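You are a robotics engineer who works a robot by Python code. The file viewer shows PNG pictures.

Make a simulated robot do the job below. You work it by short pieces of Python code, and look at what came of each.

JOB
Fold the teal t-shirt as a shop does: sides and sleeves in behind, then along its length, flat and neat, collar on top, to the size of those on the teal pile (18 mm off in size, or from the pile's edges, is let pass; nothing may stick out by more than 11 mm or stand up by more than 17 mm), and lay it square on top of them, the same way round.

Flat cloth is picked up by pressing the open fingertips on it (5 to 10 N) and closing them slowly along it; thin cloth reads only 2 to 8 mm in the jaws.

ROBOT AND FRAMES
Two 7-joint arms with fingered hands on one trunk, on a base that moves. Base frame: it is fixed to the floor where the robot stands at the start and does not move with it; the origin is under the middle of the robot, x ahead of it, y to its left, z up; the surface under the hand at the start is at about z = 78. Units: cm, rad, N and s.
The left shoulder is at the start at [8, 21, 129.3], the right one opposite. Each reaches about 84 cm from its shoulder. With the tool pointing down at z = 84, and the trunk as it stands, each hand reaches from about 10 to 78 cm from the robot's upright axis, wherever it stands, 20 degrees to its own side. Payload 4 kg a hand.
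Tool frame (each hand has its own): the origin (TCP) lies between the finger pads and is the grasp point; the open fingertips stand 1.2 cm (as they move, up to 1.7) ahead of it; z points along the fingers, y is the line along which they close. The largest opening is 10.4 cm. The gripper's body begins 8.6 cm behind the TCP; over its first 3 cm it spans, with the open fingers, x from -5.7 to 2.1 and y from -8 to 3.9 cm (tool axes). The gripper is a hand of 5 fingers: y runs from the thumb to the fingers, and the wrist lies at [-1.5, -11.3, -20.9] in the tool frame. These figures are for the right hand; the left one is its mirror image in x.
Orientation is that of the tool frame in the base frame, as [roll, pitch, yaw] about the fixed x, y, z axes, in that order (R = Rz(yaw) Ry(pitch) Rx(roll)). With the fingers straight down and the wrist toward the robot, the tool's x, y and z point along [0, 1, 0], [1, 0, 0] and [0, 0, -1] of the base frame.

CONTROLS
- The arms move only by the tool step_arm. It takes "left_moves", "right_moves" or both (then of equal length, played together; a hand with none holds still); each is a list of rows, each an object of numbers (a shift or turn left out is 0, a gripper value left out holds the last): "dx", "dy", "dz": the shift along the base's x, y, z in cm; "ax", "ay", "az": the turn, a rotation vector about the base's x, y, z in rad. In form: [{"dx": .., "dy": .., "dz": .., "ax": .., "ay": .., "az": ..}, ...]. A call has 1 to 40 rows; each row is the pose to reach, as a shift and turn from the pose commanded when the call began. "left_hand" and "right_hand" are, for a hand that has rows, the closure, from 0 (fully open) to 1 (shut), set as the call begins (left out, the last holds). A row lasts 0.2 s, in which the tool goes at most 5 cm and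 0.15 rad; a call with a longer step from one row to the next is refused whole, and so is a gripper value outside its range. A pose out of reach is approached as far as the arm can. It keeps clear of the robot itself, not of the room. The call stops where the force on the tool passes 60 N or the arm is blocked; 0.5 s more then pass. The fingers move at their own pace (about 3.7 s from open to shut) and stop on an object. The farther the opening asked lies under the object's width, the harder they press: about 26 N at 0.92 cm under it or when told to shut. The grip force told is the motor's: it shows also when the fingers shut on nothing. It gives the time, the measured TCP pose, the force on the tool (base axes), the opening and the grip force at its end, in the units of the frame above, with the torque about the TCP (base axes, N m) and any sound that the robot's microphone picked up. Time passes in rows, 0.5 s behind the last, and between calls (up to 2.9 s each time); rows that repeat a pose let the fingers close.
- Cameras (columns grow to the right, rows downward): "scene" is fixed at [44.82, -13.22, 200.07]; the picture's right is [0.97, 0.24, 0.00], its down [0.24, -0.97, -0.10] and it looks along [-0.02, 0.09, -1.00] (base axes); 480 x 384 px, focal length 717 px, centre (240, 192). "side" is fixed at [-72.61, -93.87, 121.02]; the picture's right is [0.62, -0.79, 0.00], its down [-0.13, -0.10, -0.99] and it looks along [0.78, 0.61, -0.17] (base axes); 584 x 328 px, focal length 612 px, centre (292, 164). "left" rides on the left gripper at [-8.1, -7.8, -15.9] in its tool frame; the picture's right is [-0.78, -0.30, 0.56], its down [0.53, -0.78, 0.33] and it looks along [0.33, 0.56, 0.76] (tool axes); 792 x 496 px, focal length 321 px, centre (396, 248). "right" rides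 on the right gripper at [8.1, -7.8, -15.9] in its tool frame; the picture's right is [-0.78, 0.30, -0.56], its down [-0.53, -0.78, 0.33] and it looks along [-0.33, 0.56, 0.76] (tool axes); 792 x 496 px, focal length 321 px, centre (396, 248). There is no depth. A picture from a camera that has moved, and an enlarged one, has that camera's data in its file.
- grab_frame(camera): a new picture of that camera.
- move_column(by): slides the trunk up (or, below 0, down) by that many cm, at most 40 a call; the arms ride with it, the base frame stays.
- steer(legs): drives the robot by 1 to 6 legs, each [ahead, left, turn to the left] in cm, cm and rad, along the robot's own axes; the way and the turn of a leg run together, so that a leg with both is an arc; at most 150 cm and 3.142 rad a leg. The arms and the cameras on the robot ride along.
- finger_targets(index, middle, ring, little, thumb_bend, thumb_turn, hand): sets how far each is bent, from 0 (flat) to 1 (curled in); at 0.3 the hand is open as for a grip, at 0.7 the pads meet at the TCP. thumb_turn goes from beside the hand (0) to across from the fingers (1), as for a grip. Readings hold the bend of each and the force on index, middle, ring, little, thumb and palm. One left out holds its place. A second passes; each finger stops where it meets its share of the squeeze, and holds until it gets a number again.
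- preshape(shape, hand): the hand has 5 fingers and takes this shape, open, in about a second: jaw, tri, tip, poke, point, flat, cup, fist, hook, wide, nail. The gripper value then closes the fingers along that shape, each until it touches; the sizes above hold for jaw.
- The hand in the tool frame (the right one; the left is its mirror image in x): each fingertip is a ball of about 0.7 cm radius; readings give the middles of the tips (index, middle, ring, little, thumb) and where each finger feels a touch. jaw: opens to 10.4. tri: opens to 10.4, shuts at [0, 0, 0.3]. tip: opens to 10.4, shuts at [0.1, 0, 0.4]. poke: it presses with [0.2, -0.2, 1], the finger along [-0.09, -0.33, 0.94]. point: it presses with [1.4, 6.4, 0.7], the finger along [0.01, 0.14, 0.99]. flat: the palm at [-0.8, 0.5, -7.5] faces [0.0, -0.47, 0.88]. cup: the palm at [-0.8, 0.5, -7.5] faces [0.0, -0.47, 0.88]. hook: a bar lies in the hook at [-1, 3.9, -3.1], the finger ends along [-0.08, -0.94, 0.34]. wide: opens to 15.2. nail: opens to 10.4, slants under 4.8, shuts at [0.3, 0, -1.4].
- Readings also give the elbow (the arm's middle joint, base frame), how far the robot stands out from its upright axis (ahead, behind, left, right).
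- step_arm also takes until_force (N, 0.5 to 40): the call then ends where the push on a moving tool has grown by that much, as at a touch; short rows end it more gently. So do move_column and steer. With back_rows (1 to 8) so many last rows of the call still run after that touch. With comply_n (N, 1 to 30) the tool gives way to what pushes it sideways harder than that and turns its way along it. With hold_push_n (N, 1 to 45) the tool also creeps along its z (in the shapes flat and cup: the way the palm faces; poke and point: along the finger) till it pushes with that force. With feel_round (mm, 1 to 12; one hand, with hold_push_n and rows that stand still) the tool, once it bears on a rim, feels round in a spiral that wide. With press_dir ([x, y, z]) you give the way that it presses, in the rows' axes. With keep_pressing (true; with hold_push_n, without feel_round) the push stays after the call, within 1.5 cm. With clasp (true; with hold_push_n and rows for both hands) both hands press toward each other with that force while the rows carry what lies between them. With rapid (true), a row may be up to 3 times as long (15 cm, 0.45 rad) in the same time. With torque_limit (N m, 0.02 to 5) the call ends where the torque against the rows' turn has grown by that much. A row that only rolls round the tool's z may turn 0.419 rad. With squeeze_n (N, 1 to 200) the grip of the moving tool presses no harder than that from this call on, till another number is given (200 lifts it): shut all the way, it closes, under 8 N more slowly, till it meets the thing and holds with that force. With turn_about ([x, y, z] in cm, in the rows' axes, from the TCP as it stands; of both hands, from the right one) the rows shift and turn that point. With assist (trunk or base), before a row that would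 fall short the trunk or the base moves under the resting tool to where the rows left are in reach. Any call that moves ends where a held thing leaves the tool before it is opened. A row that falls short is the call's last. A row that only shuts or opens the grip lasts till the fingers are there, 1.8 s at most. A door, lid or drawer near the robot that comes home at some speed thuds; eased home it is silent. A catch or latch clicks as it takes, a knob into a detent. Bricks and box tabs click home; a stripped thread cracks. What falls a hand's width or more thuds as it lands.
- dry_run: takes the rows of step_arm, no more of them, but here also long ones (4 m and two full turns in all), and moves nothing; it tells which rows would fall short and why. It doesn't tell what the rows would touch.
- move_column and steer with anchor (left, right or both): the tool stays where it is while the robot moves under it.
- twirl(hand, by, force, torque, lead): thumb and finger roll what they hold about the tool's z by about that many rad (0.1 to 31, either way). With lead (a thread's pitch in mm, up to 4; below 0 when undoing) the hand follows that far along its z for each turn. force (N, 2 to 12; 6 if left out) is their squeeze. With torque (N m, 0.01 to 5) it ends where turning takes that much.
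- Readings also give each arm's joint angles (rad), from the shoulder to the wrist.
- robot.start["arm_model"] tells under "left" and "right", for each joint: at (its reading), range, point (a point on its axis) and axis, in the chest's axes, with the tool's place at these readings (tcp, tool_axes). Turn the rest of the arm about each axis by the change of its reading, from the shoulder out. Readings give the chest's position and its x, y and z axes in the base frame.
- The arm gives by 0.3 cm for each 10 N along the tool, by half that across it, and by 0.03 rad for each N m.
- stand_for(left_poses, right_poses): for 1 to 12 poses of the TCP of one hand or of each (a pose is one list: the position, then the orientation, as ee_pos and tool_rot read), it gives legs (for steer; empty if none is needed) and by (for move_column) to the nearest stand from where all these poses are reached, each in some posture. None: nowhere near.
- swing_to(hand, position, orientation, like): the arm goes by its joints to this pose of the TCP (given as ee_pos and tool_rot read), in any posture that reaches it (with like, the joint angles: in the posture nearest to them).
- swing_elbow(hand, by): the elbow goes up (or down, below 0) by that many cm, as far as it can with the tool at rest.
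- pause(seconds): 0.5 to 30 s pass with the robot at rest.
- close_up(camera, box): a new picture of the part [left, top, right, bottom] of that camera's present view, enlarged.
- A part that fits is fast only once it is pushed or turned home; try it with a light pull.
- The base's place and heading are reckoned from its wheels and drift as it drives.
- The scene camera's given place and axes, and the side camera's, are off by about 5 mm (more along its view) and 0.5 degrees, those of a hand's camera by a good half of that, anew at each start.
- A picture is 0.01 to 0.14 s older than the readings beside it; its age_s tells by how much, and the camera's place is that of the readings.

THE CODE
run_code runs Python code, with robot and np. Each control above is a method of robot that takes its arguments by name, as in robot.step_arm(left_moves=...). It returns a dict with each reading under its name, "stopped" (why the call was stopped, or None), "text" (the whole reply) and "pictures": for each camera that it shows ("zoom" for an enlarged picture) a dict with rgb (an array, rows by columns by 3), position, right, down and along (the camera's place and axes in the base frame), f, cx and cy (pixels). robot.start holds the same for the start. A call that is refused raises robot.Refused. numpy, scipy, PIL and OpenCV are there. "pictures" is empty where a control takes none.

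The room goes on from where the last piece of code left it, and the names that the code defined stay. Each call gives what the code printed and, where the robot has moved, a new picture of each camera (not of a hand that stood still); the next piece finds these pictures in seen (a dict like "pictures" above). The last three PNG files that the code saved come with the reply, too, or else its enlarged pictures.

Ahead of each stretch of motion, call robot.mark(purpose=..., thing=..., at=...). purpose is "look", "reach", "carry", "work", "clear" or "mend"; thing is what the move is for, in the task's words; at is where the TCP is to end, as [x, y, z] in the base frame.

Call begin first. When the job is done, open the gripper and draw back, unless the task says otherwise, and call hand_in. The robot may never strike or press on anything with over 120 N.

Request:
begin()

```text
The code runs in /workdir/runs/start0.
time_s: 0.0
left_ee_pos: [58.86, 7.56, 102.37]
left_tool_rot: [3.142, 0.0, 1.571]
left_force: [0.0, 0.0, 0.0]
left_moment: [0.0, 0.0, 0.0]
left_grip_width: 10.35
left_gripper_force: 0.0
left_shape: jaw
left_bend: [0.3, 0.3, 0.3, 0.3, 0.3, 0.97]
left_finger forces: [0.1, 0.0, 0.0, 0.1, 0.0, 0.1]
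left_fingertips: [[-0.65, 5.73, 0.31], [1.18, 5.9, 0.38], [2.86, 6.07, -0.02], [4.36, 5.69, -1.95], [0.08, -5.81, 0.22]]
left_joint angles: [-0.227, 0.688, -0.101, 1.489, -0.129, -1.555, 0.286]
left_elbow: [25.1, 17.3, 104.8]
right_ee_pos: [36.44, -22.37, 105.2]
right_tool_rot: [-3.14, 0.0, 1.571]
right_force: [0.0, 0.0, 0.0]
right_moment: [0.0, 0.0, 0.0]
right_grip_width: 10.37
right_gripper_force: 0.1
right_shape: jaw
right_bend: [0.3, 0.3, 0.3, 0.3, 0.3, 0.97]
right_finger forces: [0.0, 0.0, 0.1, 0.0, 0.1, 0.1]
right_fingertips: [[0.58, 5.82, 0.32], [-1.1, 5.92, 0.46], [-2.82, 5.88, 0.01], [-4.34, 5.71, -1.99], [-0.02, -5.94, 0.24]]
right_joint angles: [-1.08, 0.895, 1.51, 2.423, -0.511, -1.784, -0.969]
right_elbow: [17.2, 0.5, 110.4]
trunk travel left (down, up): [-66.8, 17.2]
robot x, y, heading: [-0.31, -0.3, -0.003]
stands out: [66.0, 27.0, 29.0, 30.0]
chest position: [0.31, 0.01, 129.24]
chest axes: [[1.0, 0.0, -0.0024], [0.0, 1.0, -0.0001], [0.0024, 0.0001, 1.0]]
at 0 s; pictures: scene, right, left, side
```

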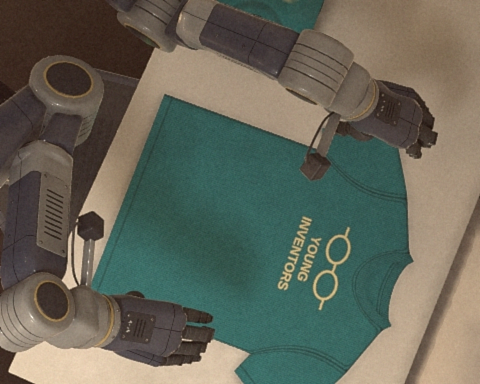

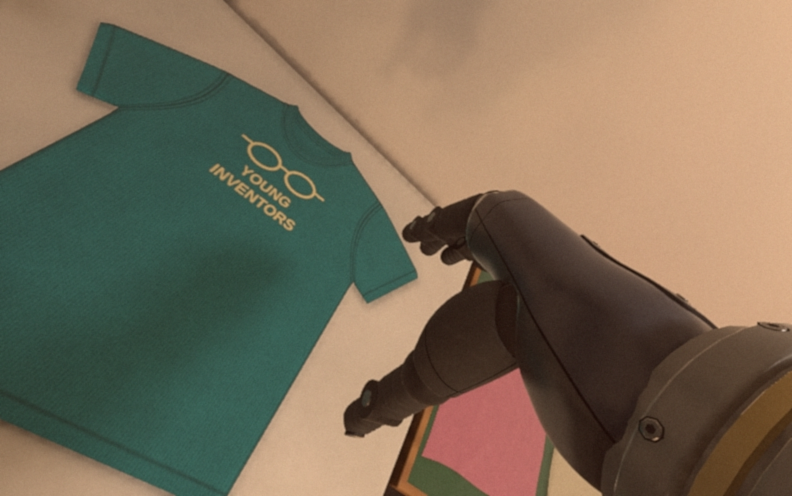

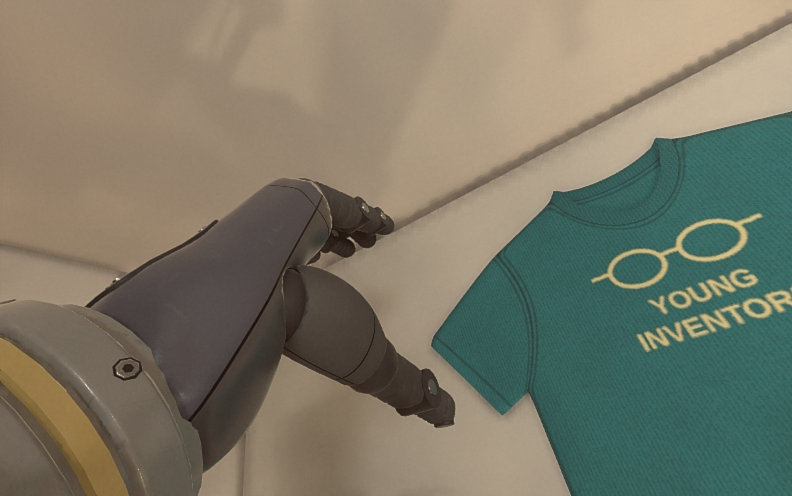

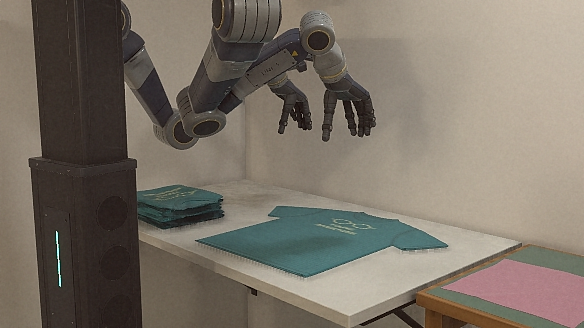

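```python
from PIL import Image
import json
print(robot.start.keys())
for k,v in robot.start['pictures'].items():
    print(k, {a:(np.round(b,4).tolist() if a!='rgb' else b.shape) for a,b in v.items()})
r=robot.close_up(camera='side', box=[125,170,245,240])
Image.fromarray(r['pictures']['zoom']['rgb']).save('a.png')
print({a:(np.round(b,4).tolist() if a!='rgb' else b.shape) for a,b in r['pictures']['zoom'].items()})
r=robot.close_up(camera='scene', box=[190,0,340,80])
Image.fromarray(r['pictures']['zoom']['rgb']).save('b.png')
r=robot.close_up(camera='side', box=[180,180,470,300])
Image.fromarray(r['pictures']['zoom']['rgb']).save('c.png')
print(robot.start['arm_model'])
```

```text
dict_keys(['stopped', 'text', 'time_s', 'left_ee_pos', 'left_tool_rot', 'left_force', 'left_moment', 'left_grip_width', 'left_gripper_force', 'left_shape', 'left_bend', 'left_finger forces', 'left_fingertips', 'left_joint angles', 'left_elbow', 'right_ee_pos', 'right_tool_rot', 'right_force', 'right_moment', 'right_grip_width', 'right_gripper_force', 'right_shape', 'right_bend', 'right_finger forces', 'right_fingertips', 'right_joint angles', 'right_elbow', 'trunk travel left (down, up)', 'robot x, y, heading', 'stands out', 'chest position', 'chest axes', 'pictures', 'arm_model'])
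scene {'position': [44.82, -13.22, 200.07], 'right': [0.9704, 0.2416, 0.0], 'down': [0.2405, -0.9659, -0.0962], 'along': [-0.0232, 0.0934, -0.9954], 'f': 716.6, 'cx': 240.0, 'cy': 192.0, 'age_s': 0.058, 'rgb': (384, 480, 3)}
right {'position': [28.66, -14.23, 121.1], 'right': [0.2976, -0.776, 0.556], 'down': [-0.7777, -0.5349, -0.3304], 'along': [0.5538, -0.3341, -0.7627], 'f': 321.4, 'cx': 396.0, 'cy': 248.0, 'age_s': 0.02, 'rgb': (496, 792, 3)}
left {'position': [51.1, -0.7, 118.32], 'right': [-0.297, -0.7762, -0.5562], 'down': [-0.777, 0.5349, -0.3317], 'along': [0.555, 0.3336, -0.7619], 'f': 321.4, 'cx': 396.0, 'cy': 248.0, 'age_s': 0.046, 'rgb': (496, 792, 3)}
side {'position': [-72.61, -93.87, 121.02], 'right': [0.618, -0.7861, 0.0], 'down': [-0.132, -0.1038, -0.9858], 'along': [0.775, 0.6093, -0.1679], 'f': 612.1, 'cx': 292.0, 'cy': 164.0, 'age_s': 0.057, 'rgb': (328, 584, 3)}
{'position': [-72.61, -93.87, 121.02], 'right': [0.618, -0.7861, 0.0], 'down': [-0.132, -0.1038, -0.9858], 'along': [0.775, 0.6093, -0.1679], 'f': 2867.9, 'cx': 793.4, 'cy': -28.1, 'age_s': 0.057, 'rgb': (328, 584, 3)}
{'left': {'at': [-0.22654, 0.68783, -0.10105, 1.48824, -0.12968, -1.55474, 0.28571], 'range': [[-1.8675, 1.8675], [-1.15192, 2.16421], [-2.56563, 2.56563], [0.03491, 2.56563], [-2.86234, 2.86234], [-2.00713, 2.00713], [-3.00197, 3.00197]], 'point': [[7.68, 20.99, 7.03], [7.69, 20.99, 0.03], [13.28, 19.71, -6.91], [24.86, 17.25, -24.37], [31.16, 14.79, -17.28], [46.95, 9.04, -5.7], [51.18, 9.04, -11.28]], 'axis': [[-0.0024, -0.0001, 1.0], [-0.2246, -0.9744, -0.0006], [-0.6204, 0.1425, 0.7712], [-0.2993, -0.952, -0.0649], [-0.7736, 0.2819, -0.5676], [-0.2245, -0.9594, -0.1705], [-0.605, 0.0, 0.7962]], 'slides': [False, False, False, False, False, False, False], 'tcp': [58.38, 7.54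, -26.58], 'tool_axes': [[0.0001, 1.0, 0.0], [1.0, -0.0001, 0.004], [0.004, 0.0, -1.0]]}, 'right': {'at': [-1.08106, 0.89518, 1.50954, 2.42287, -0.51051, -1.78355, -0.96779], 'range': [[-1.8675, 1.8675], [-1.15192, 2.16421], [-2.56563, 2.56563], [0.03491, 2.56563], [-2.86234, 2.86234], [-2.00713, 2.00713], [-3.00197, 3.00197]], 'point': [[7.68, -21.01, 7.03], [7.69, -21.01, 0.03], [11.01, -14.81, -5.59], [16.95, 0.52, -18.81], [18.13, -7.46, -13.23], [24.54, -23.89, -2.98], [28.77, -23.89, -8.56]], 'axis': [[0.0024, 0.0001, -1.0], [0.8825, -0.4704, 0.0021], [0.3685, 0.6887, -0.6245], [-0.2378, -0.5796, -0.7795], [0.3143, -0.8052, 0.5028], [-0.6566, -0.5669, -0.4974], [0.6038, 0.0001, -0.7971]], 'slides': [False, False, False, False, False, False, False], 'tcp': [35.94, -22.39, -23.87], 'tool_axes': [[0.0, 1.0, 0.0002], [1.0, 0.0, 0.0025], [0.0025, 0.0002, -1.0]]}}
at 0 s; pictures: a.png, b.png, c.png
```

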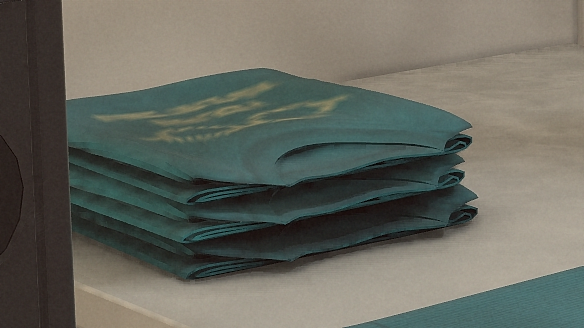

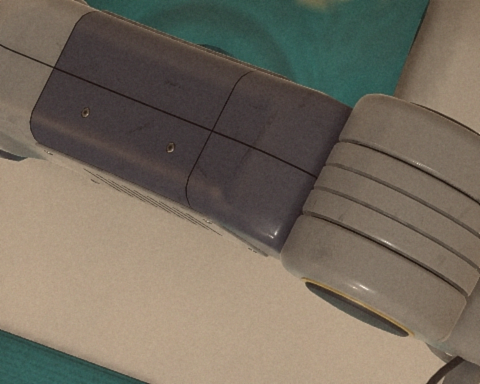

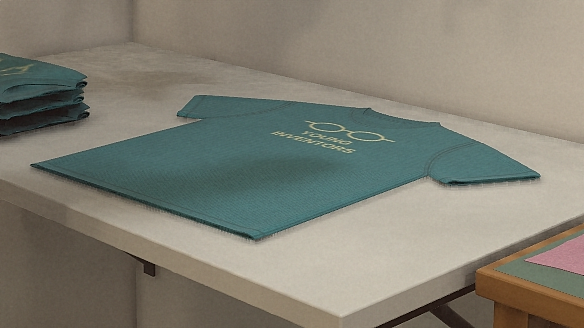

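```python
import cv2
from PIL import ImageDraw
def cam(p):
    return np.array(p['position']),np.array(p['right']),np.array(p['down']),np.array(p['along']),p['f'],p['cx'],p['cy']
def ray(p,u,v):
    o,r,d,a,f,cx,cy=cam(p)
    w=a+r*(u-cx)/f+d*(v-cy)/f
    return o,w/np.linalg.norm(w)
def onz(p,u,v,z=78.):
    o,w=ray(p,u,v); return o+w*(z-o[2])/w[2]
def proj(p,X):
    o,r,d,a,f,cx,cy=cam(p)
    X=np.asarray(X,float)-o
    zz=X@a
    return np.stack([cx+f*(X@r)/zz, cy+f*(X@d)/zz],-1)
def tri(obs):
    A=np.zeros((3,3));b=np.zeros(3)
    for p,u,v in obs:
        o,w=ray(p,u,v);M=np.eye(3)-np.outer(w,w);A+=M;b+=M@o
    X=np.linalg.solve(A,b)
    return X,[np.round(proj(p,X)-[u,v],1) for p,u,v in obs]
def ortho(p,x0,x1,y0,y1,z=78.,s=8,grid=10,gain=1.0):
    # up = +x, left = +y
    H=int((x1-x0)*s);W=int((y1-y0)*s)
    xs=x1-(np.arange(H)+.5)/s; ys=y1-(np.arange(W)+.5)/s
    X=np.stack([np.repeat(xs[:,None],W,1),np.repeat(ys[None],H,0),np.full((H,W),z)],-1)
    uv=proj(p,X).astype(np.float32)-0.5
    im=cv2.remap(p['rgb'],uv[...,0],uv[...,1],cv2.INTER_CUBIC)
    im[((X-np.array(p['position']))@np.array(p['along']))<1]=0
    im=np.clip(im.astype(float)*gain,0,255).astype(np.uint8)
    I=Image.fromarray(im);D=ImageDraw.Draw(I,'RGBA')
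    if grid:
        for x in np.arange(np.ceil(x0/grid)*grid,x1,grid):
            D.line([(0,(x1-x)*s),(W,(x1-x)*s)],fill=(255,255,0,70));D.text((2,(x1-x)*s),'%g'%x,fill=(255,255,0,255))
        for y in np.arange(np.ceil(y0/grid)*grid,y1,grid):
            D.line([((y1-y)*s,0),((y1-y)*s,H)],fill=(255,255,0,70));D.text(((y1-y)*s+2,2),'%g'%y,fill=(255,255,0,255))
    return I
P0=robot.start['pictures']
ortho(P0['scene'],0,100,-60,60,gain=1.4).save('a.png')
ortho(P0['right'],0,100,-60,60,gain=1.2).save('b.png')
ortho(P0['side'],0,100,-60,80,gain=1.2).save('c.png')
```

```text
at 0 s; pictures: a.png, b.png, c.png
```

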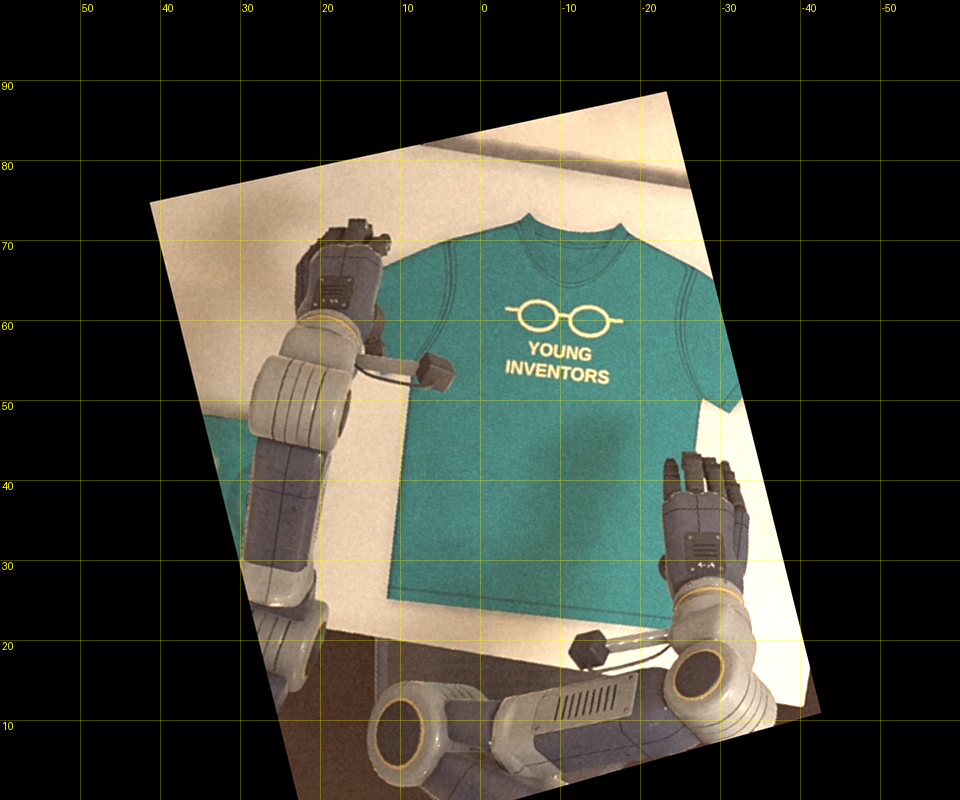

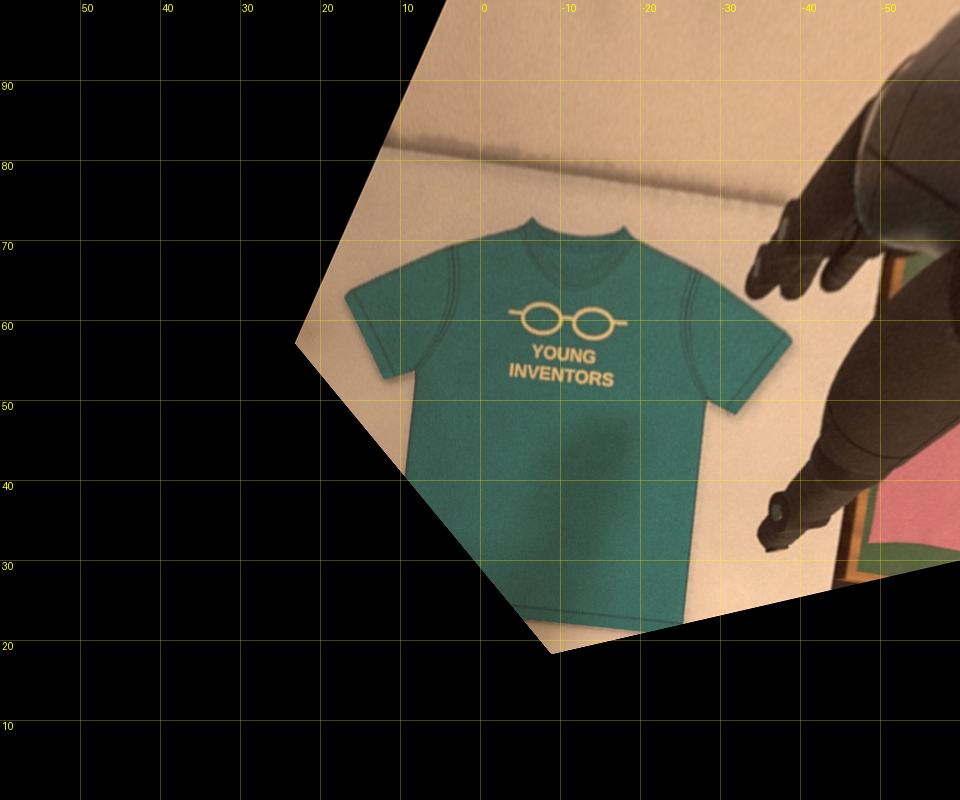

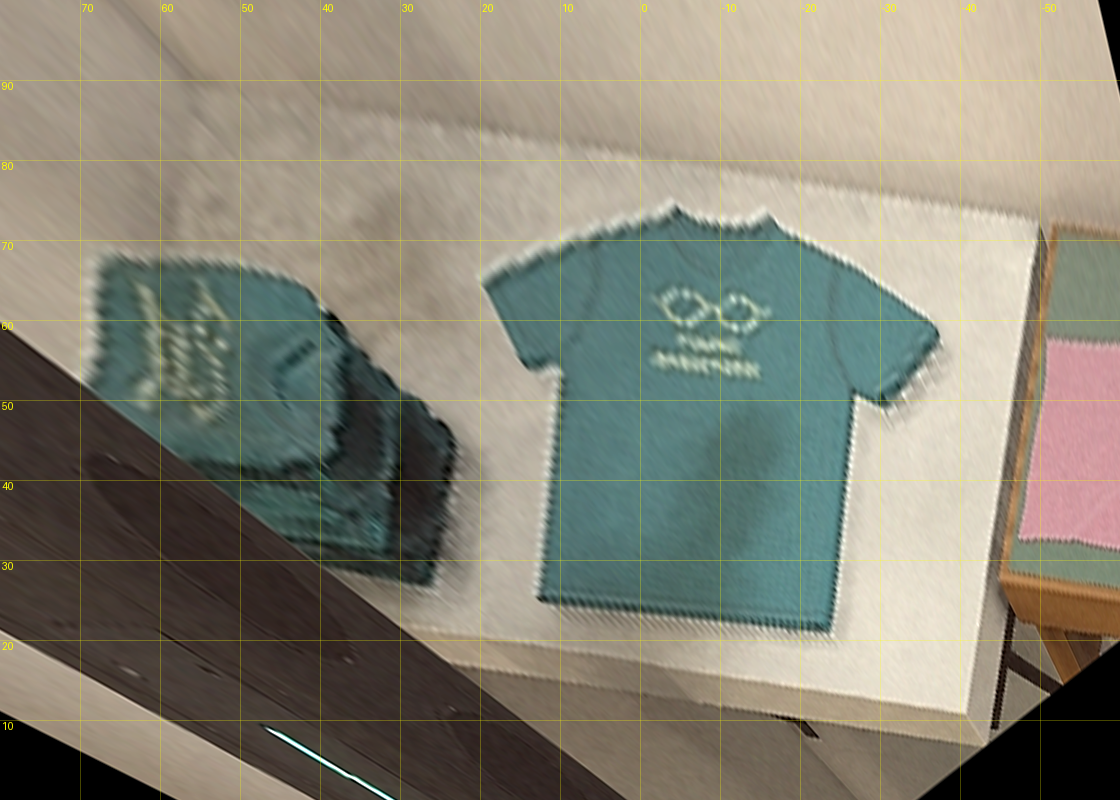

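```python
def zoom(c,box,name=None,gain=1.0):
    r=robot.close_up(camera=c, box=box); p=r['pictures']['zoom']
    if name:
        im=np.clip(p['rgb'].astype(float)*gain,0,255).astype(np.uint8)
        Image.fromarray(im).resize((im.shape[1]*2,im.shape[0]*2),Image.BICUBIC).save(name)
    return p
zA=zoom('side',[135,178,232,233],'a.png',1.6)
zB=zoom('side',[255,240,352,295],'b.png',1.4)
zC=zoom('side',[365,210,462,265],'c.png',1.4)
```

```text
at 0 s; pictures: a.png, b.png, c.png
```

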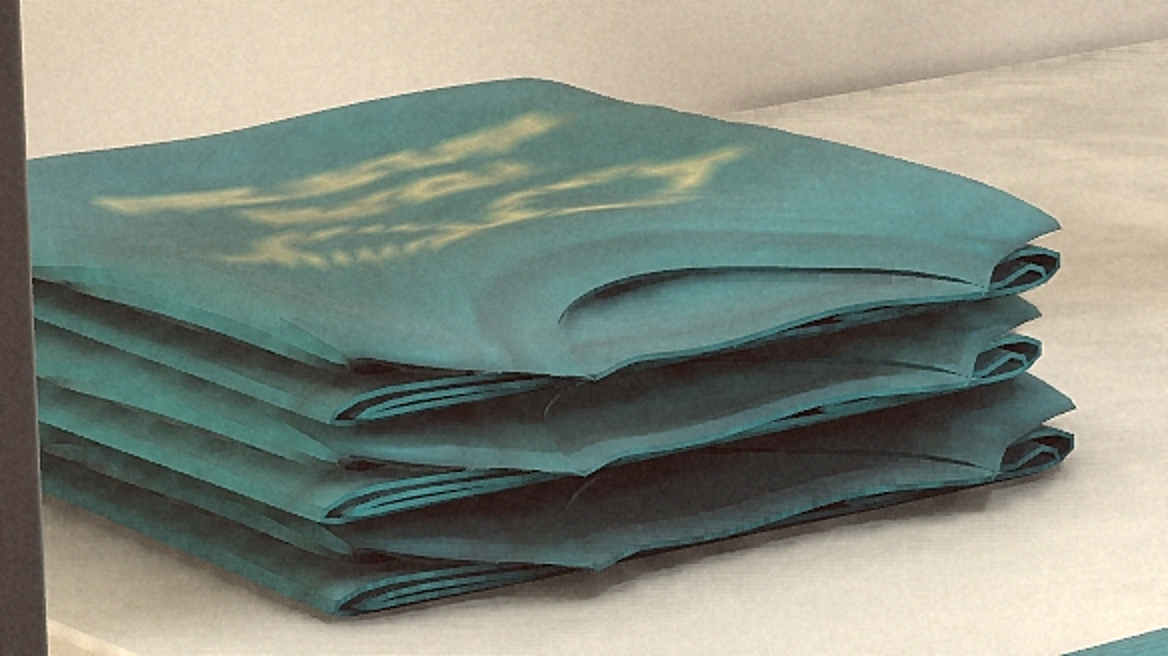

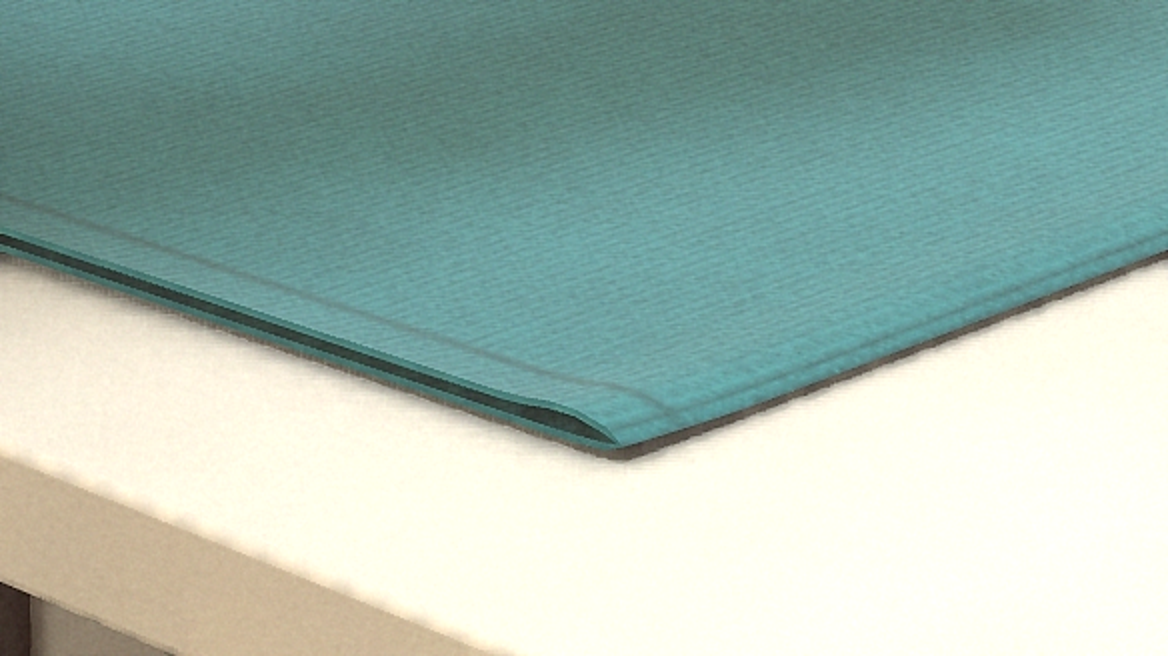

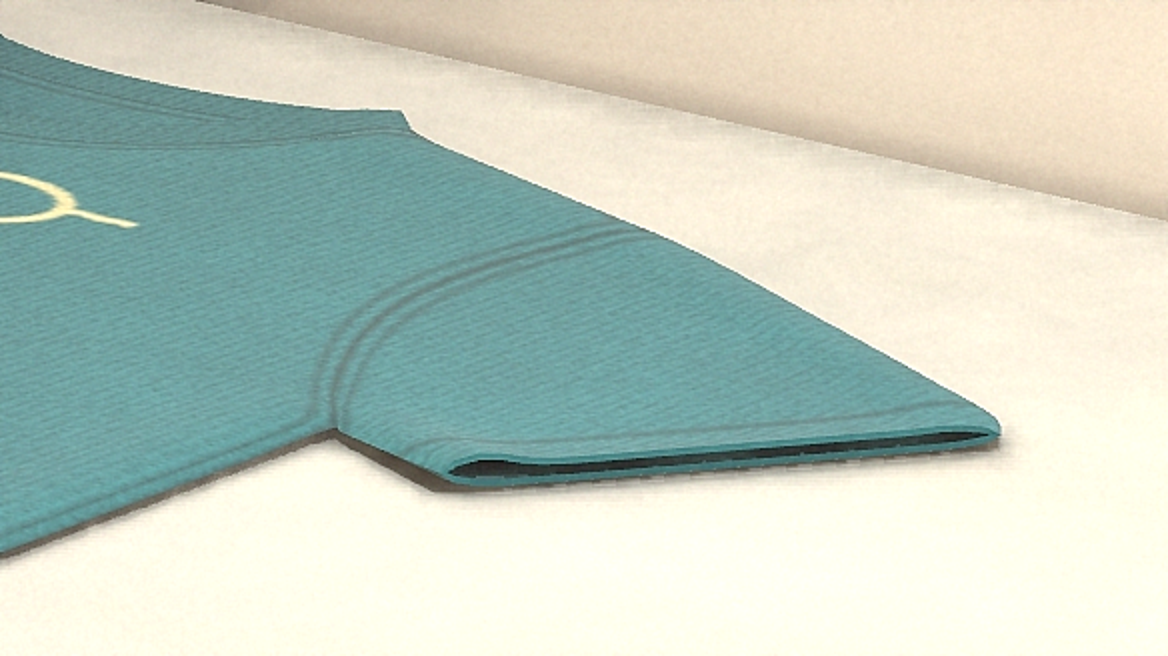

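```python
for nm,(u,v) in dict(hemnear=(333,612),hemfar=(1073,447),collarnear=(598,570),collarfar=(1000,478)).items():
    print(nm,[np.round(onz(zA,u/2,v/2,z),1) for z in (78,78.5,79)])
print('shirt hem R',onz(zB,622/2,447/2,78.3), onz(zB,622/2,460/2,78.0))
print('sleeve R',onz(zC,1000/2,432/2,78.3),onz(zC,443/2,476/2,78.3),onz(zC,335/2,428/2,78.3))
def teal(rgb):
    f=rgb.astype(float); return (f[...,1]-f[...,0])/(f[...,1]+f[...,0]+1e-3)
def outline(p,z,eps=3,th=0.1):
    m=(cv2.GaussianBlur(teal(p['rgb']),(0,0),0.8)>th).astype(np.uint8)
    cs,_=cv2.findContours(m,cv2.RETR_EXTERNAL,cv2.CHAIN_APPROX_NONE)
    c=max(cs,key=cv2.contourArea)
    a=cv2.approxPolyDP(c,eps,True)[:,0]
    return [(int(u),int(v),np.round(onz(p,u+.5,v+.5,z)[:2],1).tolist()) for u,v in a]
for c in ['scene','right','left']:
    print(c); 
    for q in outline(P0[c],78.4): print('  ',q)
ortho(P0['left'],30,100,-40,60,gain=1.2).save('a.png')
zD=zoom('scene',[230,0,330,80],'b.png',1.6)
```

```text
hemnear [array([26.6, 26.6, 78. ]), array([25.5, 25.2, 78.5]), array([24.3, 23.8, 79. ])]
hemfar [array([46.7, 24. , 78. ]), array([45.3, 22.6, 78.5]), array([43.9, 21.3, 79. ])]
collarnear [array([32.5, 24.6, 78. ]), array([31.3, 23.3, 78.5]), array([30. , 21.9, 79. ])]
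collarfar [array([43.6, 23.3, 78. ]), array([42.3, 22. , 78.5]), array([40.9, 20.6, 79. ])]
shirt hem R [ 20.63190934 -24.28327427  78.3       ] [ 20.7902757  -24.16623448  78.        ]
sleeve R [ 57.57207242 -37.75139601  78.3       ] [ 48.35812334 -30.56097496  78.3       ] [ 49.79448634 -27.43755391  78.3       ]
scene
   (165, 96, [25.5, 11.2])
   (92, 288, [21.8, -23.6])
   (106, 294, [24.4, -24.0])
   (137, 290, [29.3, -22.1])
   (146, 298, [31.1, -23.1])
   (168, 300, [34.7, -22.5])
   (209, 313, [42.0, -22.9])
   (213, 317, [42.8, -23.4])
   (211, 322, [42.7, -24.3])
   (187, 324, [38.8, -25.6])
   (212, 327, [43.0, -25.0])
   (214, 338, [43.8, -26.7])
   (250, 353, [50.2, -27.7])
   (236, 369, [48.6, -30.8])
   (243, 383, [50.3, -32.7])
   (334, 383, [65.0, -29.1])
   (376, 334, [69.9, -19.5])
   (389, 325, [71.7, -17.6])
   (387, 305, [70.7, -14.4])
   (392, 286, [70.8, -11.1])
   (411, 261, [73.0, -6.3])
   (397, 149, [66.4, 11.8])
   (376, 138, [62.5, 12.8])
   (362, 142, [60.3, 11.6])
   (336, 135, [55.7, 11.7])
   (327, 154, [55.0, 8.1])
   (331, 166, [56.1, 6.2])
   (321, 179, [55.0, 3.6])
   (310, 181, [53.2, 2.9])
   (299, 170, [51.0, 4.2])
   (307, 147, [51.4, 8.4])
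right
   (101, 25, [62.2, 16.3])
   (78, 89, [52.6, 11.6])
   (116, 104, [53.6, 8.3])
   (119, 109, [53.3, 7.7])
   (0, 172, [40.2, 9.0])
   (0, 417, [22.8, -5.3])
   (176, 495, [21.1, -20.8])
   (226, 495, [22.1, -25.2])
   (348, 285, [48.9, -27.9])
   (354, 281, [50.0, -28.5])
   (369, 301, [48.4, -32.0])
   (414, 278, [56.5, -38.3])
   (415, 273, [57.5, -38.2])
   (385, 213, [64.6, -28.6])
   (349, 155, [70.6, -18.1])
   (321, 139, [69.6, -12.8])
   (294, 107, [71.7, -6.4])
   (198, 61, [67.1, 7.0])
left
   (791, 113, [66.8, -26.5])
   (676, 140, [70.6, -19.1])
   (656, 139, [72.0, -18.0])
   (645, 154, [71.1, -16.1])
   (618, 173, [70.9, -12.9])
   (581, 189, [71.6, -9.0])
   (554, 192, [73.2, -6.5])
   (551, 202, [72.2, -5.5])
   (489, 263, [69.4, 5.0])
   (436, 333, [64.6, 15.7])
   (433, 347, [63.1, 16.9])
   (500, 413, [53.2, 12.1])
   (527, 391, [54.1, 8.2])
   (572, 495, [44.9, 8.9])
   (791, 495, [41.5, -5.6])
   (791, 306, [52.4, -14.6])
   (783, 304, [52.7, -14.3])
   (785, 310, [52.3, -14.1])
   (781, 313, [52.2, -13.7])
   (772, 308, [52.7, -13.5])
   (769, 316, [52.3, -13.0])
   (760, 319, [52.3, -12.3])
   (750, 317, [52.7, -11.9])
   (739, 307, [53.7, -11.9])
   (736, 310, [53.6, -11.5])
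   (744, 319, [52.8, -11.5])
   (743, 324, [52.5, -11.2])
   (724, 312, [53.8, -10.8])
   (729, 328, [52.6, -10.2])
   (714, 324, [53.3, -9.5])
   (715, 332, [52.7, -9.2])
   (692, 338, [52.9, -7.5])
   (682, 327, [54.0, -7.4])
   (681, 342, [52.9, -6.6])
   (664, 332, [54.2, -6.0])
   (670, 344, [53.1, -5.7])
   (663, 346, [53.2, -5.2])
   (655, 341, [53.8, -4.9])
   (657, 348, [53.2, -4.7])
   (649, 345, [53.7, -4.3])
   (648, 352, [53.2, -3.8])
   (636, 337, [54.8, -3.8])
   (646, 330, [55.0, -4.9])
   (657, 335, [54.2, -5.4])
   (655, 329, [54.7, -5.6])
   (663, 325, [54.8, -6.3])
   (675, 331, [53.9, -6.8])
   (675, 321, [54.7, -7.3])
   (693, 315, [54.6, -8.8])
   (699, 318, [54.2, -9.0])
   (690, 323, [54.1, -8.2])
   (702, 324, [53.6, -8.8])
   (695, 331, [53.3, -8.0])
   (706, 329, [53.2, -8.8])
   (698, 316, [54.3, -9.0])
   (701, 313, [54.5, -9.4])
   (715, 317, [53.7, -10.0])
   (715, 309, [54.3, -10.4])
   (741, 304, [53.9, -12.2])
   (749, 297, [54.1, -13.0])
   (765, 299, [53.5, -13.7])
   (765, 293, [54.0, -14.0])
   (779, 289, [53.8, -14.9])
   (791, 293, [53.2, -15.3])
at 0 s; pictures: a.png, b.png
```

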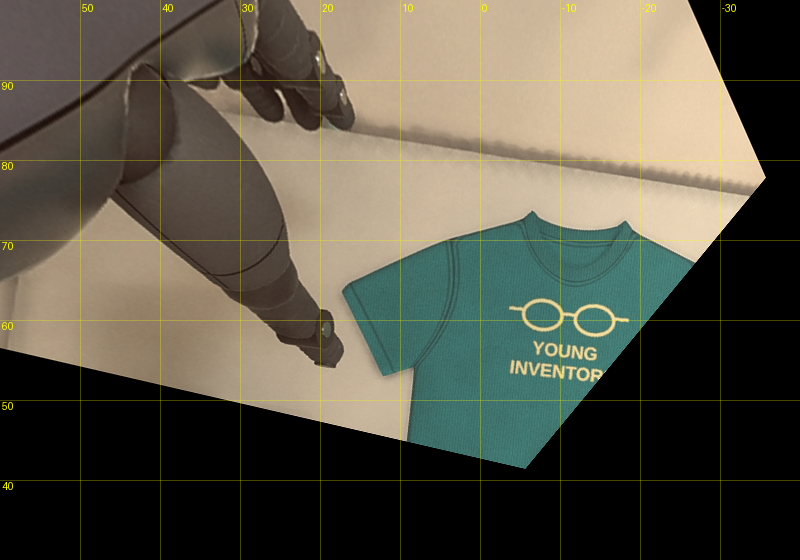

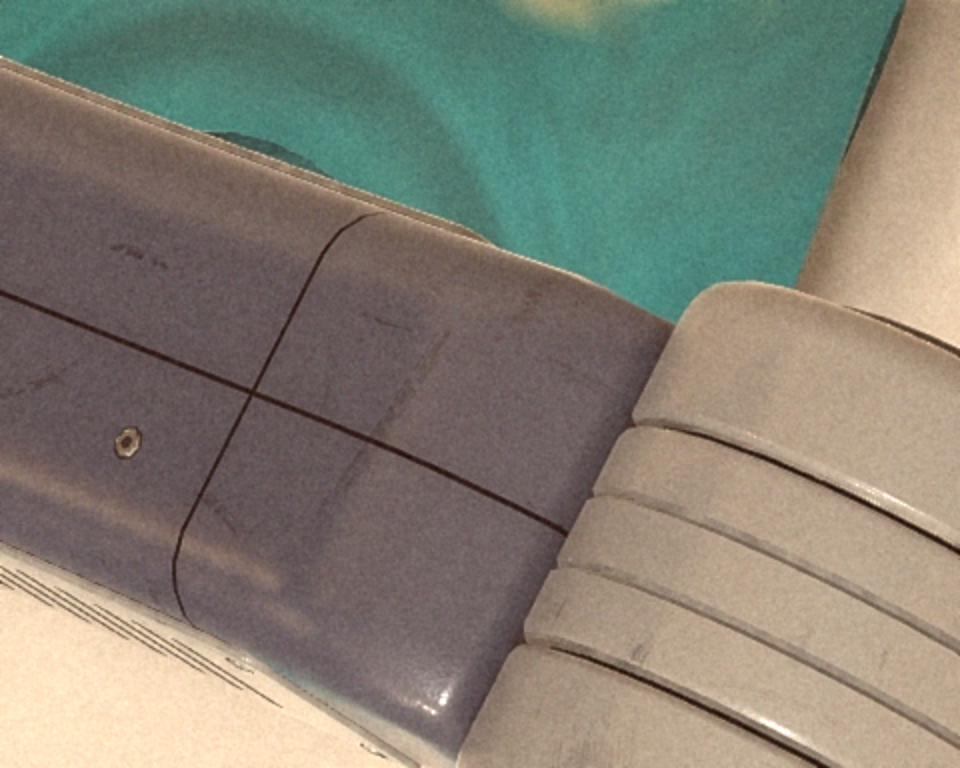

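```python
from scipy.spatial.transform import Rotation as Rot
from scipy.optimize import least_squares
AM=robot.start['arm_model']
def fk(h,q,full=False):
    m=AM[h];R=np.eye(3);t=np.zeros(3);pts=[]
    for i in range(7):
        p=np.array(m['point'][i]);a=np.array(m['axis'][i]);a=a/np.linalg.norm(a)
        pts.append(R@p+t)
        Ri=Rot.from_rotvec(a*(q[i]-m['at'][i])).as_matrix()
        t=R@(p-Ri@p)+t;R=R@Ri
    P=R@np.array(m['tcp'])+t;T=R@np.array(m['tool_axes']).T
    return (P,T,np.array(pts)) if full else (P,T)
R0=np.array([[0,1,0],[1,0,0],[0,0,-1.]]).T
def Rt(yaw,tilt=0,roll=0):
    # yaw: heading of tool y (deg); tilt>0: fingertips lean toward tool y (wrist lower)
    return Rot.from_euler('z',yaw,degrees=True).as_matrix()@Rot.from_euler('y',-tilt,degrees=True).as_matrix()@Rot.from_euler('x',roll,degrees=True).as_matrix()@R0
def ik(h,P,T,chest=(0.3,0,129.2),head=0,q0=None,n=1,seed=0):
    Rc=Rot.from_euler('z',head).as_matrix()
    Pl=Rc.T@(np.array(P,float)-chest);Tl=Rc.T@T
    rg=np.array(AM[h]['range']);rs=np.random.RandomState(seed);out=[]
    mid=rg.mean(1);hw=(rg[:,1]-rg[:,0])/2
    for k in range(n):
        qs=np.array(q0 if q0 is not None else AM[h]['at']) if k==0 else rs.uniform(rg[:,0],rg[:,1])
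        qs=np.clip(qs,rg[:,0]+.051,rg[:,1]-.051)
        def f(q):
            p,t=fk(h,q);return np.r_[p-Pl,30*Rot.from_matrix(t@Tl.T).as_rotvec(),0.3*((q-mid)/hw)**3]
        s=least_squares(f,qs,bounds=(rg[:,0]+.05,rg[:,1]-.05),max_nfev=60)
        e=np.linalg.norm(s.fun[:6]);out.append((e,s.x,np.min(np.minimum(s.x-rg[:,0],rg[:,1]-s.x))))
    return out
import time
t=time.time()
for h,P in [('right',(23,-24,79)),('right',(26,10,79)),('left',(57.5,-37,79)),('left',(62.5,15.5,79)),('right',(57.5,-37,79))]:
    for yaw in (-120,-90,-60,0,60,90,120):
        o=ik(h,P,Rt(yaw))[0]
        print(h,P,yaw,round(o[0],2),np.round(o[1],2),round(o[2],2),np.round(fk(h,o[1],True)[2][3]+[0,0,129.2]))
print(time.time()-t)
```

```text
right (23, -24, 79) -120 0.0 [-1.44  1.05  2.41  1.73 -1.56 -0.96  1.78] 0.15 [ 10.   6. 116.]
right (23, -24, 79) -90 0.36 [-1.82  0.97  2.52  1.83 -1.36 -0.8   1.44] 0.05 [  0.   4. 114.]
right (23, -24, 79) -60 4.8 [-1.82  0.97  2.52  1.89 -1.13 -0.63  0.79] 0.05 [  0.   4. 114.]
right (23, -24, 79) 0 7.36 [-0.69  0.87  2.52  1.93 -0.01 -1.5  -1.96] 0.05 [ 25.  -5. 111.]
right (23, -24, 79) 60 0.01 [-0.98  0.61  2.48  1.81 -0.01 -1.86 -2.54] 0.08 [ 17.  -5. 105.]
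right (23, -24, 79) 90 0.62 [-1.6   0.29  2.52  1.7   0.23 -1.96 -2.43] 0.05 [  6. -11. 101.]
right (23, -24, 79) 120 0.0 [-1.29 -0.65  1.07  1.62  1.18 -1.58 -2.02] 0.43 [  1. -39. 106.]
right (26, 10, 79) -120 0.0 [-1.46  1.05  1.77  0.65 -1.58 -1.66  2.84] 0.16 [  9.   5. 115.]
right (26, 10, 79) -90 0.0 [-1.66  1.    1.7   0.77 -1.67 -1.57  2.45] 0.21 [  3.   4. 113.]
right (26, 10, 79) -60 0.01 [-1.82  1.17  2.14  0.99 -2.21 -1.13  2.12] 0.05 [ -1.   6. 119.]
right (26, 10, 79) 0 2.27 [-1.82  1.36  2.52  1.42 -2.78 -0.14  1.53] 0.05 [ -1.   7. 125.]
right (26, 10, 79) 60 0.01 [-1.73  1.26  2.5   1.63 -0.09 -0.83 -2.04] 0.06 [  2.   7. 121.]
right (26, 10, 79) 90 0.01 [-1.65  1.12  2.29  1.54 -0.34 -1.19 -2.17] 0.21 [  4.   6. 117.]
right (26, 10, 79) 120 0.0 [-0.46  0.18 -0.32  1.35  0.69 -1.39 -1.4 ] 0.62 [ 11. -20.  99.]
left (57.5, -37, 79) -120 16.92 [-0.76  1.12  0.38  0.08  0.37 -0.87 -1.71] 0.05 [ 26.   3. 114.]
left (57.5, -37, 79) -90 13.28 [-0.78  1.09  0.38  0.08  0.32 -0.61 -1.24] 0.05 [ 25.   2. 114.]
left (57.5, -37, 79) -60 10.88 [-0.83  1.07  0.22  0.08  0.07 -0.41 -0.43] 0.05 [ 24.   2. 113.]
left (57.5, -37, 79) 0 12.67 [-0.95  1.08 -0.2   0.08 -0.53 -0.71  1.39] 0.05 [ 23.   0. 113.]
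left (57.5, -37, 79) 60 20.02 [-0.99  1.14 -0.02  0.08 -0.55 -1.18  2.17] 0.05 [ 22.  -1. 115.]
left (57.5, -37, 79) 90 23.36 [-0.97  1.17  0.22  0.08 -0.57 -1.33  2.55] 0.05 [ 23.  -1. 116.]
left (57.5, -37, 79) 120 25.39 [-0.93  1.2   0.58  0.08 -0.65 -1.4   2.95] 0.05 [ 23.  -2. 117.]
left (62.5, 15.5, 79) -120 6.64 [ 0.07  1.08 -0.28  0.08  0.8  -1.41 -2.28] 0.05 [ 33.  23. 113.]
left (62.5, 15.5, 79) -90 2.97 [ 0.11  1.04 -0.13  0.08  0.8  -1.22 -1.93] 0.05 [ 32.  24. 112.]
left (62.5, 15.5, 79) -60 0.01 [ 0.2   0.88 -0.51  0.36  1.1  -0.98 -1.39] 0.33 [ 29.  26. 109.]
left (62.5, 15.5, 79) 0 0.0 [ 0.02  0.53 -0.22  0.9  -0.02 -0.79  0.21] 0.86 [ 21.  22. 102.]
left (62.5, 15.5, 79) 60 0.0 [-0.46  0.86  0.68  0.44 -1.23 -1.08  1.51] 0.4 [ 27.  10. 109.]
left (62.5, 15.5, 79) 90 2.49 [-0.32  1.04  0.41  0.08 -1.02 -1.32  2.07] 0.05 [ 31.  12. 112.]
left (62.5, 15.5, 79) 120 6.26 [-0.29  1.08  0.62  0.08 -1.04 -1.5   2.42] 0.05 [ 32.  13. 114.]
right (57.5, -37, 79) -120 1.43 [ 0.08  1.03  0.48  0.08 -1.05 -1.4   2.16] 0.05 [ 33. -22. 112.]
right (57.5, -37, 79) -90 0.0 [-0.17  0.83  0.92  0.57 -1.36 -1.13  1.54] 0.54 [ 28. -16. 108.]
right (57.5, -37, 79) -60 0.0 [-0.26  0.62  0.88  0.91 -0.96 -0.89  0.86] 0.88 [ 23. -15. 104.]
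right (57.5, -37, 79) 0 0.0 [ 0.01  0.56  0.79  0.97  0.08 -0.92 -0.85] 0.94 [ 23. -20. 103.]
right (57.5, -37, 79) 60 10.37 [-1.82 -0.85  1.57  1.09  1.63 -0.9  -1.49] 0.05 [ 11. -43. 109.]
right (57.5, -37, 79) 90 14.64 [-1.82 -0.89  1.57  1.1   1.63 -1.14 -1.9 ] 0.05 [ 11. -44. 110.]
right (57.5, -37, 79) 120 18.58 [-1.82 -0.9   1.57  1.16  1.49 -1.34 -2.27] 0.05 [ 12. -44. 111.]
1.3910572528839111
at 0 s; pictures: none, as the robot has not moved
```

```python
zL=zoom('left',[380,240,620,440],None)
ortho(zL,48,74,-2,22,z=78.4,s=30,grid=2,gain=1.3).save('a.png')
zS=zoom('scene',[125,66,225,146],None)
ortho(zS,17,36,0,20,z=78.4,s=30,grid=2,gain=1.3).save('b.png')
S=dict(robot.start)
def pose(h,s=None):
    s=s or S
    return np.array(s[h+'_ee_pos'],float),Rot.from_euler('xyz',s[h+'_tool_rot']).as_matrix()
def rows_from(h,poses,ref=None):
    p0,R_=ref if ref is not None else pose(h)
    out=[]
    for P,T in poses:
        d=np.array(P)-p0;a=Rot.from_matrix(T@R_.T).as_rotvec()
        out.append(dict(dx=float(d[0]),dy=float(d[1]),dz=float(d[2]),ax=float(a[0]),ay=float(a[1]),az=float(a[2])))
    return out
def slerp(A,B,t): return Rot.from_rotvec(Rot.from_matrix(B@A.T).as_rotvec()*t).as_matrix()@A
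def ease(n,k=0.25):
    # trapezoid speed profile, n rows
    t=(np.arange(n)+.5)/n; v=np.minimum(1,np.minimum(t,1-t)/k+0.15); return np.cumsum(v)/v.sum()
def line(a,b,n,bow=(0,0,0)):
    return [(a[0]+(np.array(b[0])-a[0])*t+np.array(bow)*4*t*(1-t),slerp(a[1],b[1],t)) for t in ease(n)]
L=line(pose('left'),((62.5,14,87),Rt(-85)),16); Rr=line(pose('right'),((27,9,87),Rt(84)),16)
d=robot.dry_run(left_moves=rows_from('left',L),right_moves=rows_from('right',Rr)); print(d['text'])
```

```text
every row is in reach
left fingertips at the last pose, as now bent (base frame): [[62.3, 8.2, 86.8], [64.0, 8.2, 86.7], [65.7, 8.3, 87.1], [67.2, 8.7, 89.0], [61.9, 19.9, 86.9]]
right fingertips at the last pose, as now bent (base frame): [[26.9, 14.8, 86.7], [28.6, 14.7, 86.6], [30.3, 14.6, 87.0], [31.8, 14.2, 88.9], [26.3, 3.1, 86.8]]
at 0 s; pictures: scene, side, a.png, b.png
```

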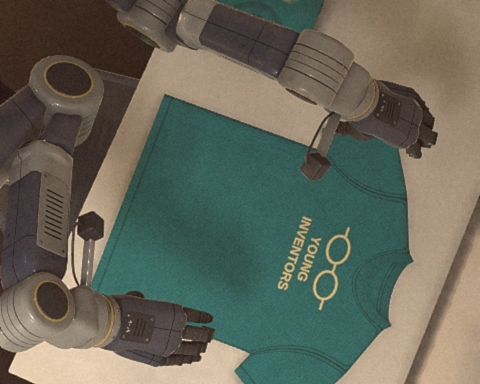

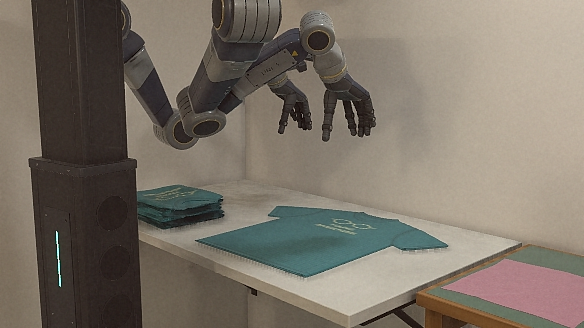

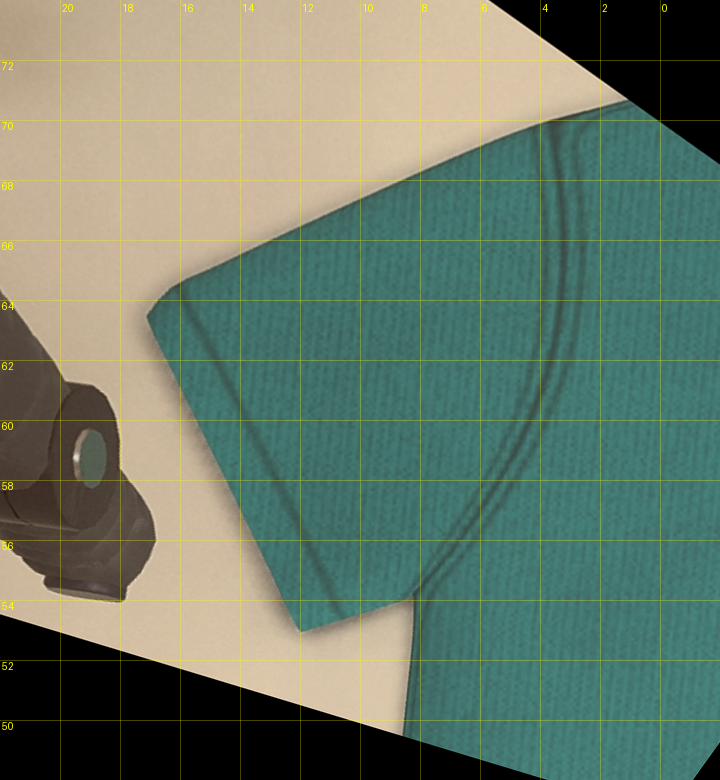

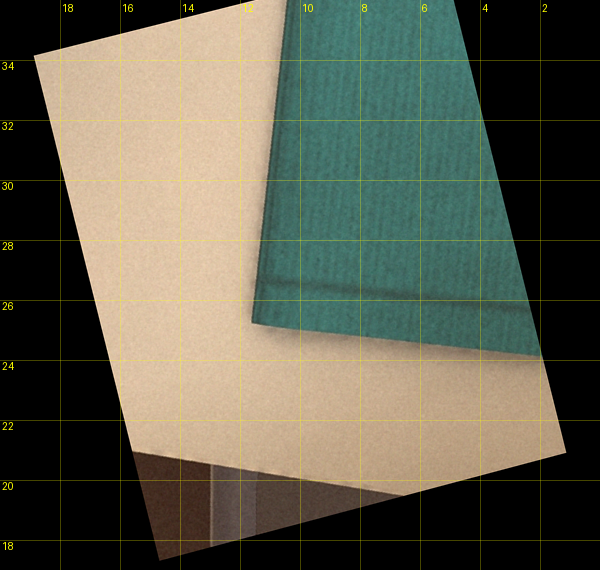

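```python
def frame(o,ang):
    a=np.radians(ang);U=np.array([np.cos(a),np.sin(a),0]);V=np.array([-np.sin(a),np.cos(a),0]);o=np.array([o[0],o[1],0.])
    return lambda u,v,z:o+U*u+V*v+np.array([0,0,z])
F=frame((23.3,-6.7),-6)
def test(Ls,Rs):
    kw={}
    if Ls: kw['left_moves']=rows_from('left',Ls)
    if Rs: kw['right_moves']=rows_from('right',Rs)
    d=robot.dry_run(**kw);print(d['text'][:1500]);return d
for yl in (-85,-70):
  Ls=[(F(36.5,25,87),Rt(yl)),(F(36.5,25,79.3),Rt(yl)),(F(36.5,25,105),Rt(yl,10)),(F(36.5,27,134),Rt(yl,35)),(F(36.5,5,112),Rt(yl,15)),(F(36.5,-14,95),Rt(yl,0)),(F(36.5,5,81),Rt(yl,0))]
  Rs=[(F(2,16,87),Rt(84)),(F(2,16,79.3),Rt(84)),(F(2,20,98),Rt(84,10)),(F(2,27,125),Rt(84,40)),(F(2,6,103),Rt(84,15)),(F(2,-12,86),Rt(84,0)),(F(2,-4,81),Rt(84,0))]
  test(Ls,Rs)
```

```text
left hand would fall short: row 2, 6, 7 (row 2: joint 4 at its end (1 is at the shoulder); short by 4.4 cm and 0.0 rad; the last pose is in reach with the trunk moved by -5.0 cm; with assist the robot looks for a place from which the rows are in reach)
left fingertips at the last pose, as now bent (base frame): [[59.9, -11.4, 80.8], [61.6, -11.3, 80.7], [63.3, -11.3, 81.1], [64.8, -10.9, 83.0], [59.5, 0.3, 80.9]]
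right fingertips at the last pose, as now bent (base frame): [[24.8, -5.1, 80.7], [26.5, -5.1, 80.6], [28.2, -5.3, 81.0], [29.6, -5.7, 82.9], [24.1, -16.8, 80.8]]
every row is in reach
left fingertips at the last pose, as now bent (base frame): [[61.4, -11.2, 80.8], [63.1, -10.7, 80.7], [64.7, -10.2, 81.1], [66.0, -9.4, 83.0], [58.0, 0.0, 80.9]]
right fingertips at the last pose, as now bent (base frame): [[24.8, -5.1, 80.7], [26.5, -5.1, 80.6], [28.2, -5.3, 81.0], [29.6, -5.7, 82.9], [24.1, -16.8, 80.8]]
at 0 s; pictures: scene, side
```

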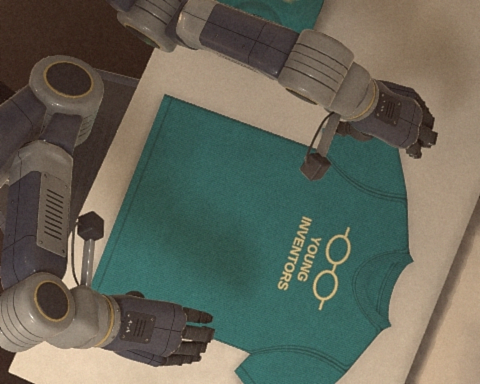

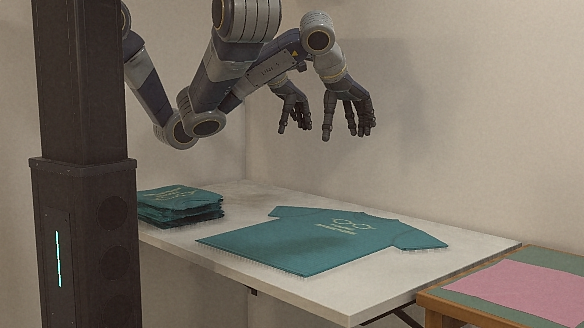

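```python
for cz in (121,):
  for h,W in (('left',[(F(36.5,25,87),Rt(-85)),(F(36.5,25,79.3),Rt(-85)),(F(36.5,25,105),Rt(-85,10)),(F(36.5,27,134),Rt(-85,35)),(F(36.5,27,134),Rt(-85,55)),(F(36.5,5,112),Rt(-85,15)),(F(36.5,-14,95),Rt(-85,0)),(F(36.5,5,81),Rt(-85,0))]),('right',Rs)):
    q=None
    for P,T in W:
        os_=ik(h,P,T,chest=(0.3,0,cz),q0=q,n=6)
        os_=[o for o in os_ if o[0]<0.2] or os_
        o=max(os_,key=lambda o:o[2]);q=o[1]
        print(cz,h,np.round(P),round(o[0],2),np.round(o[1],2),round(o[2],2),np.round(fk(h,o[1],True)[2][3]+[0,0,cz]))
```

```text
121 left [62. 14. 87.] 0.0 [ 0.38  1.27 -1.39  0.57 -1.24  1.28  1.7 ] 0.53 [ 34.  33. 112.]
121 left [62. 14. 79.] 0.01 [ 0.24  1.16 -1.28  0.3  -1.28  1.24  1.5 ] 0.27 [ 34.  29. 109.]
121 left [ 62.  14. 105.] 0.0 [ 0.49  1.54 -1.36  0.69 -0.96  1.45  1.85] 0.56 [ 33.  37. 120.]
121 left [ 62.  16. 134.] 51.11 [-1.82 -0.61 -2.52  2.52 -0.57  1.82  2.95] 0.05 [13. 36. 95.]
121 left [ 62.  16. 134.] 0.03 [ 0.43  1.77 -0.91  0.22 -0.53  1.71  1.91] 0.19 [ 34.  35. 126.]
121 left [ 60.  -6. 112.] 0.0 [ 0.17  1.56 -1.13  0.79 -1.19  1.29  2.23] 0.61 [ 37.  28. 120.]
121 left [ 58. -24.  95.] 12.17 [-0.25  1.68 -2.09  1.08 -1.57  0.42 -2.95] 0.05 [ 37.  15. 125.]
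121 left [60. -6. 81.] 0.01 [-0.07  1.17 -1.28  0.4  -1.35  1.03  1.88] 0.37 [ 35.  21. 109.]
121 right [27.  9. 87.] 0.0 [ 0.41  0.84 -1.69  1.97  0.8  -1.11  0.08] 0.59 [ 28. -32. 101.]
121 right [27.  9. 79.] 0.0 [ 0.68  0.28 -1.67  1.81  0.55 -1.18 -0.44] 0.75 [ 13. -28.  92.]
121 right [27. 13. 98.] 0.0 [ 0.27  1.16 -1.51  2.06  1.   -1.02  0.31] 0.51 [ 34. -30. 109.]
121 right [ 28.  20. 125.] 0.0 [-0.02  1.34 -0.83  1.97  1.12 -1.08  0.38] 0.59 [ 37. -22. 113.]
121 right [ 26.  -1. 103.] 0.0 [ 0.98  1.13 -1.44  2.4   1.46 -1.07 -0.12] 0.17 [ 21. -45. 108.]
121 right [ 24. -19.  86.] 0.0 [-1.05 -0.72  1.11  2.21 -1.89  1.55  1.96] 0.36 [ -4. -38.  99.]
121 right [ 25. -11.  81.] 0.0 [-1.02 -0.53  0.75  2.12 -2.22  1.4   2.06] 0.44 [ -2. -34.  96.]
at 0 s; pictures: none, as the robot has not moved
```

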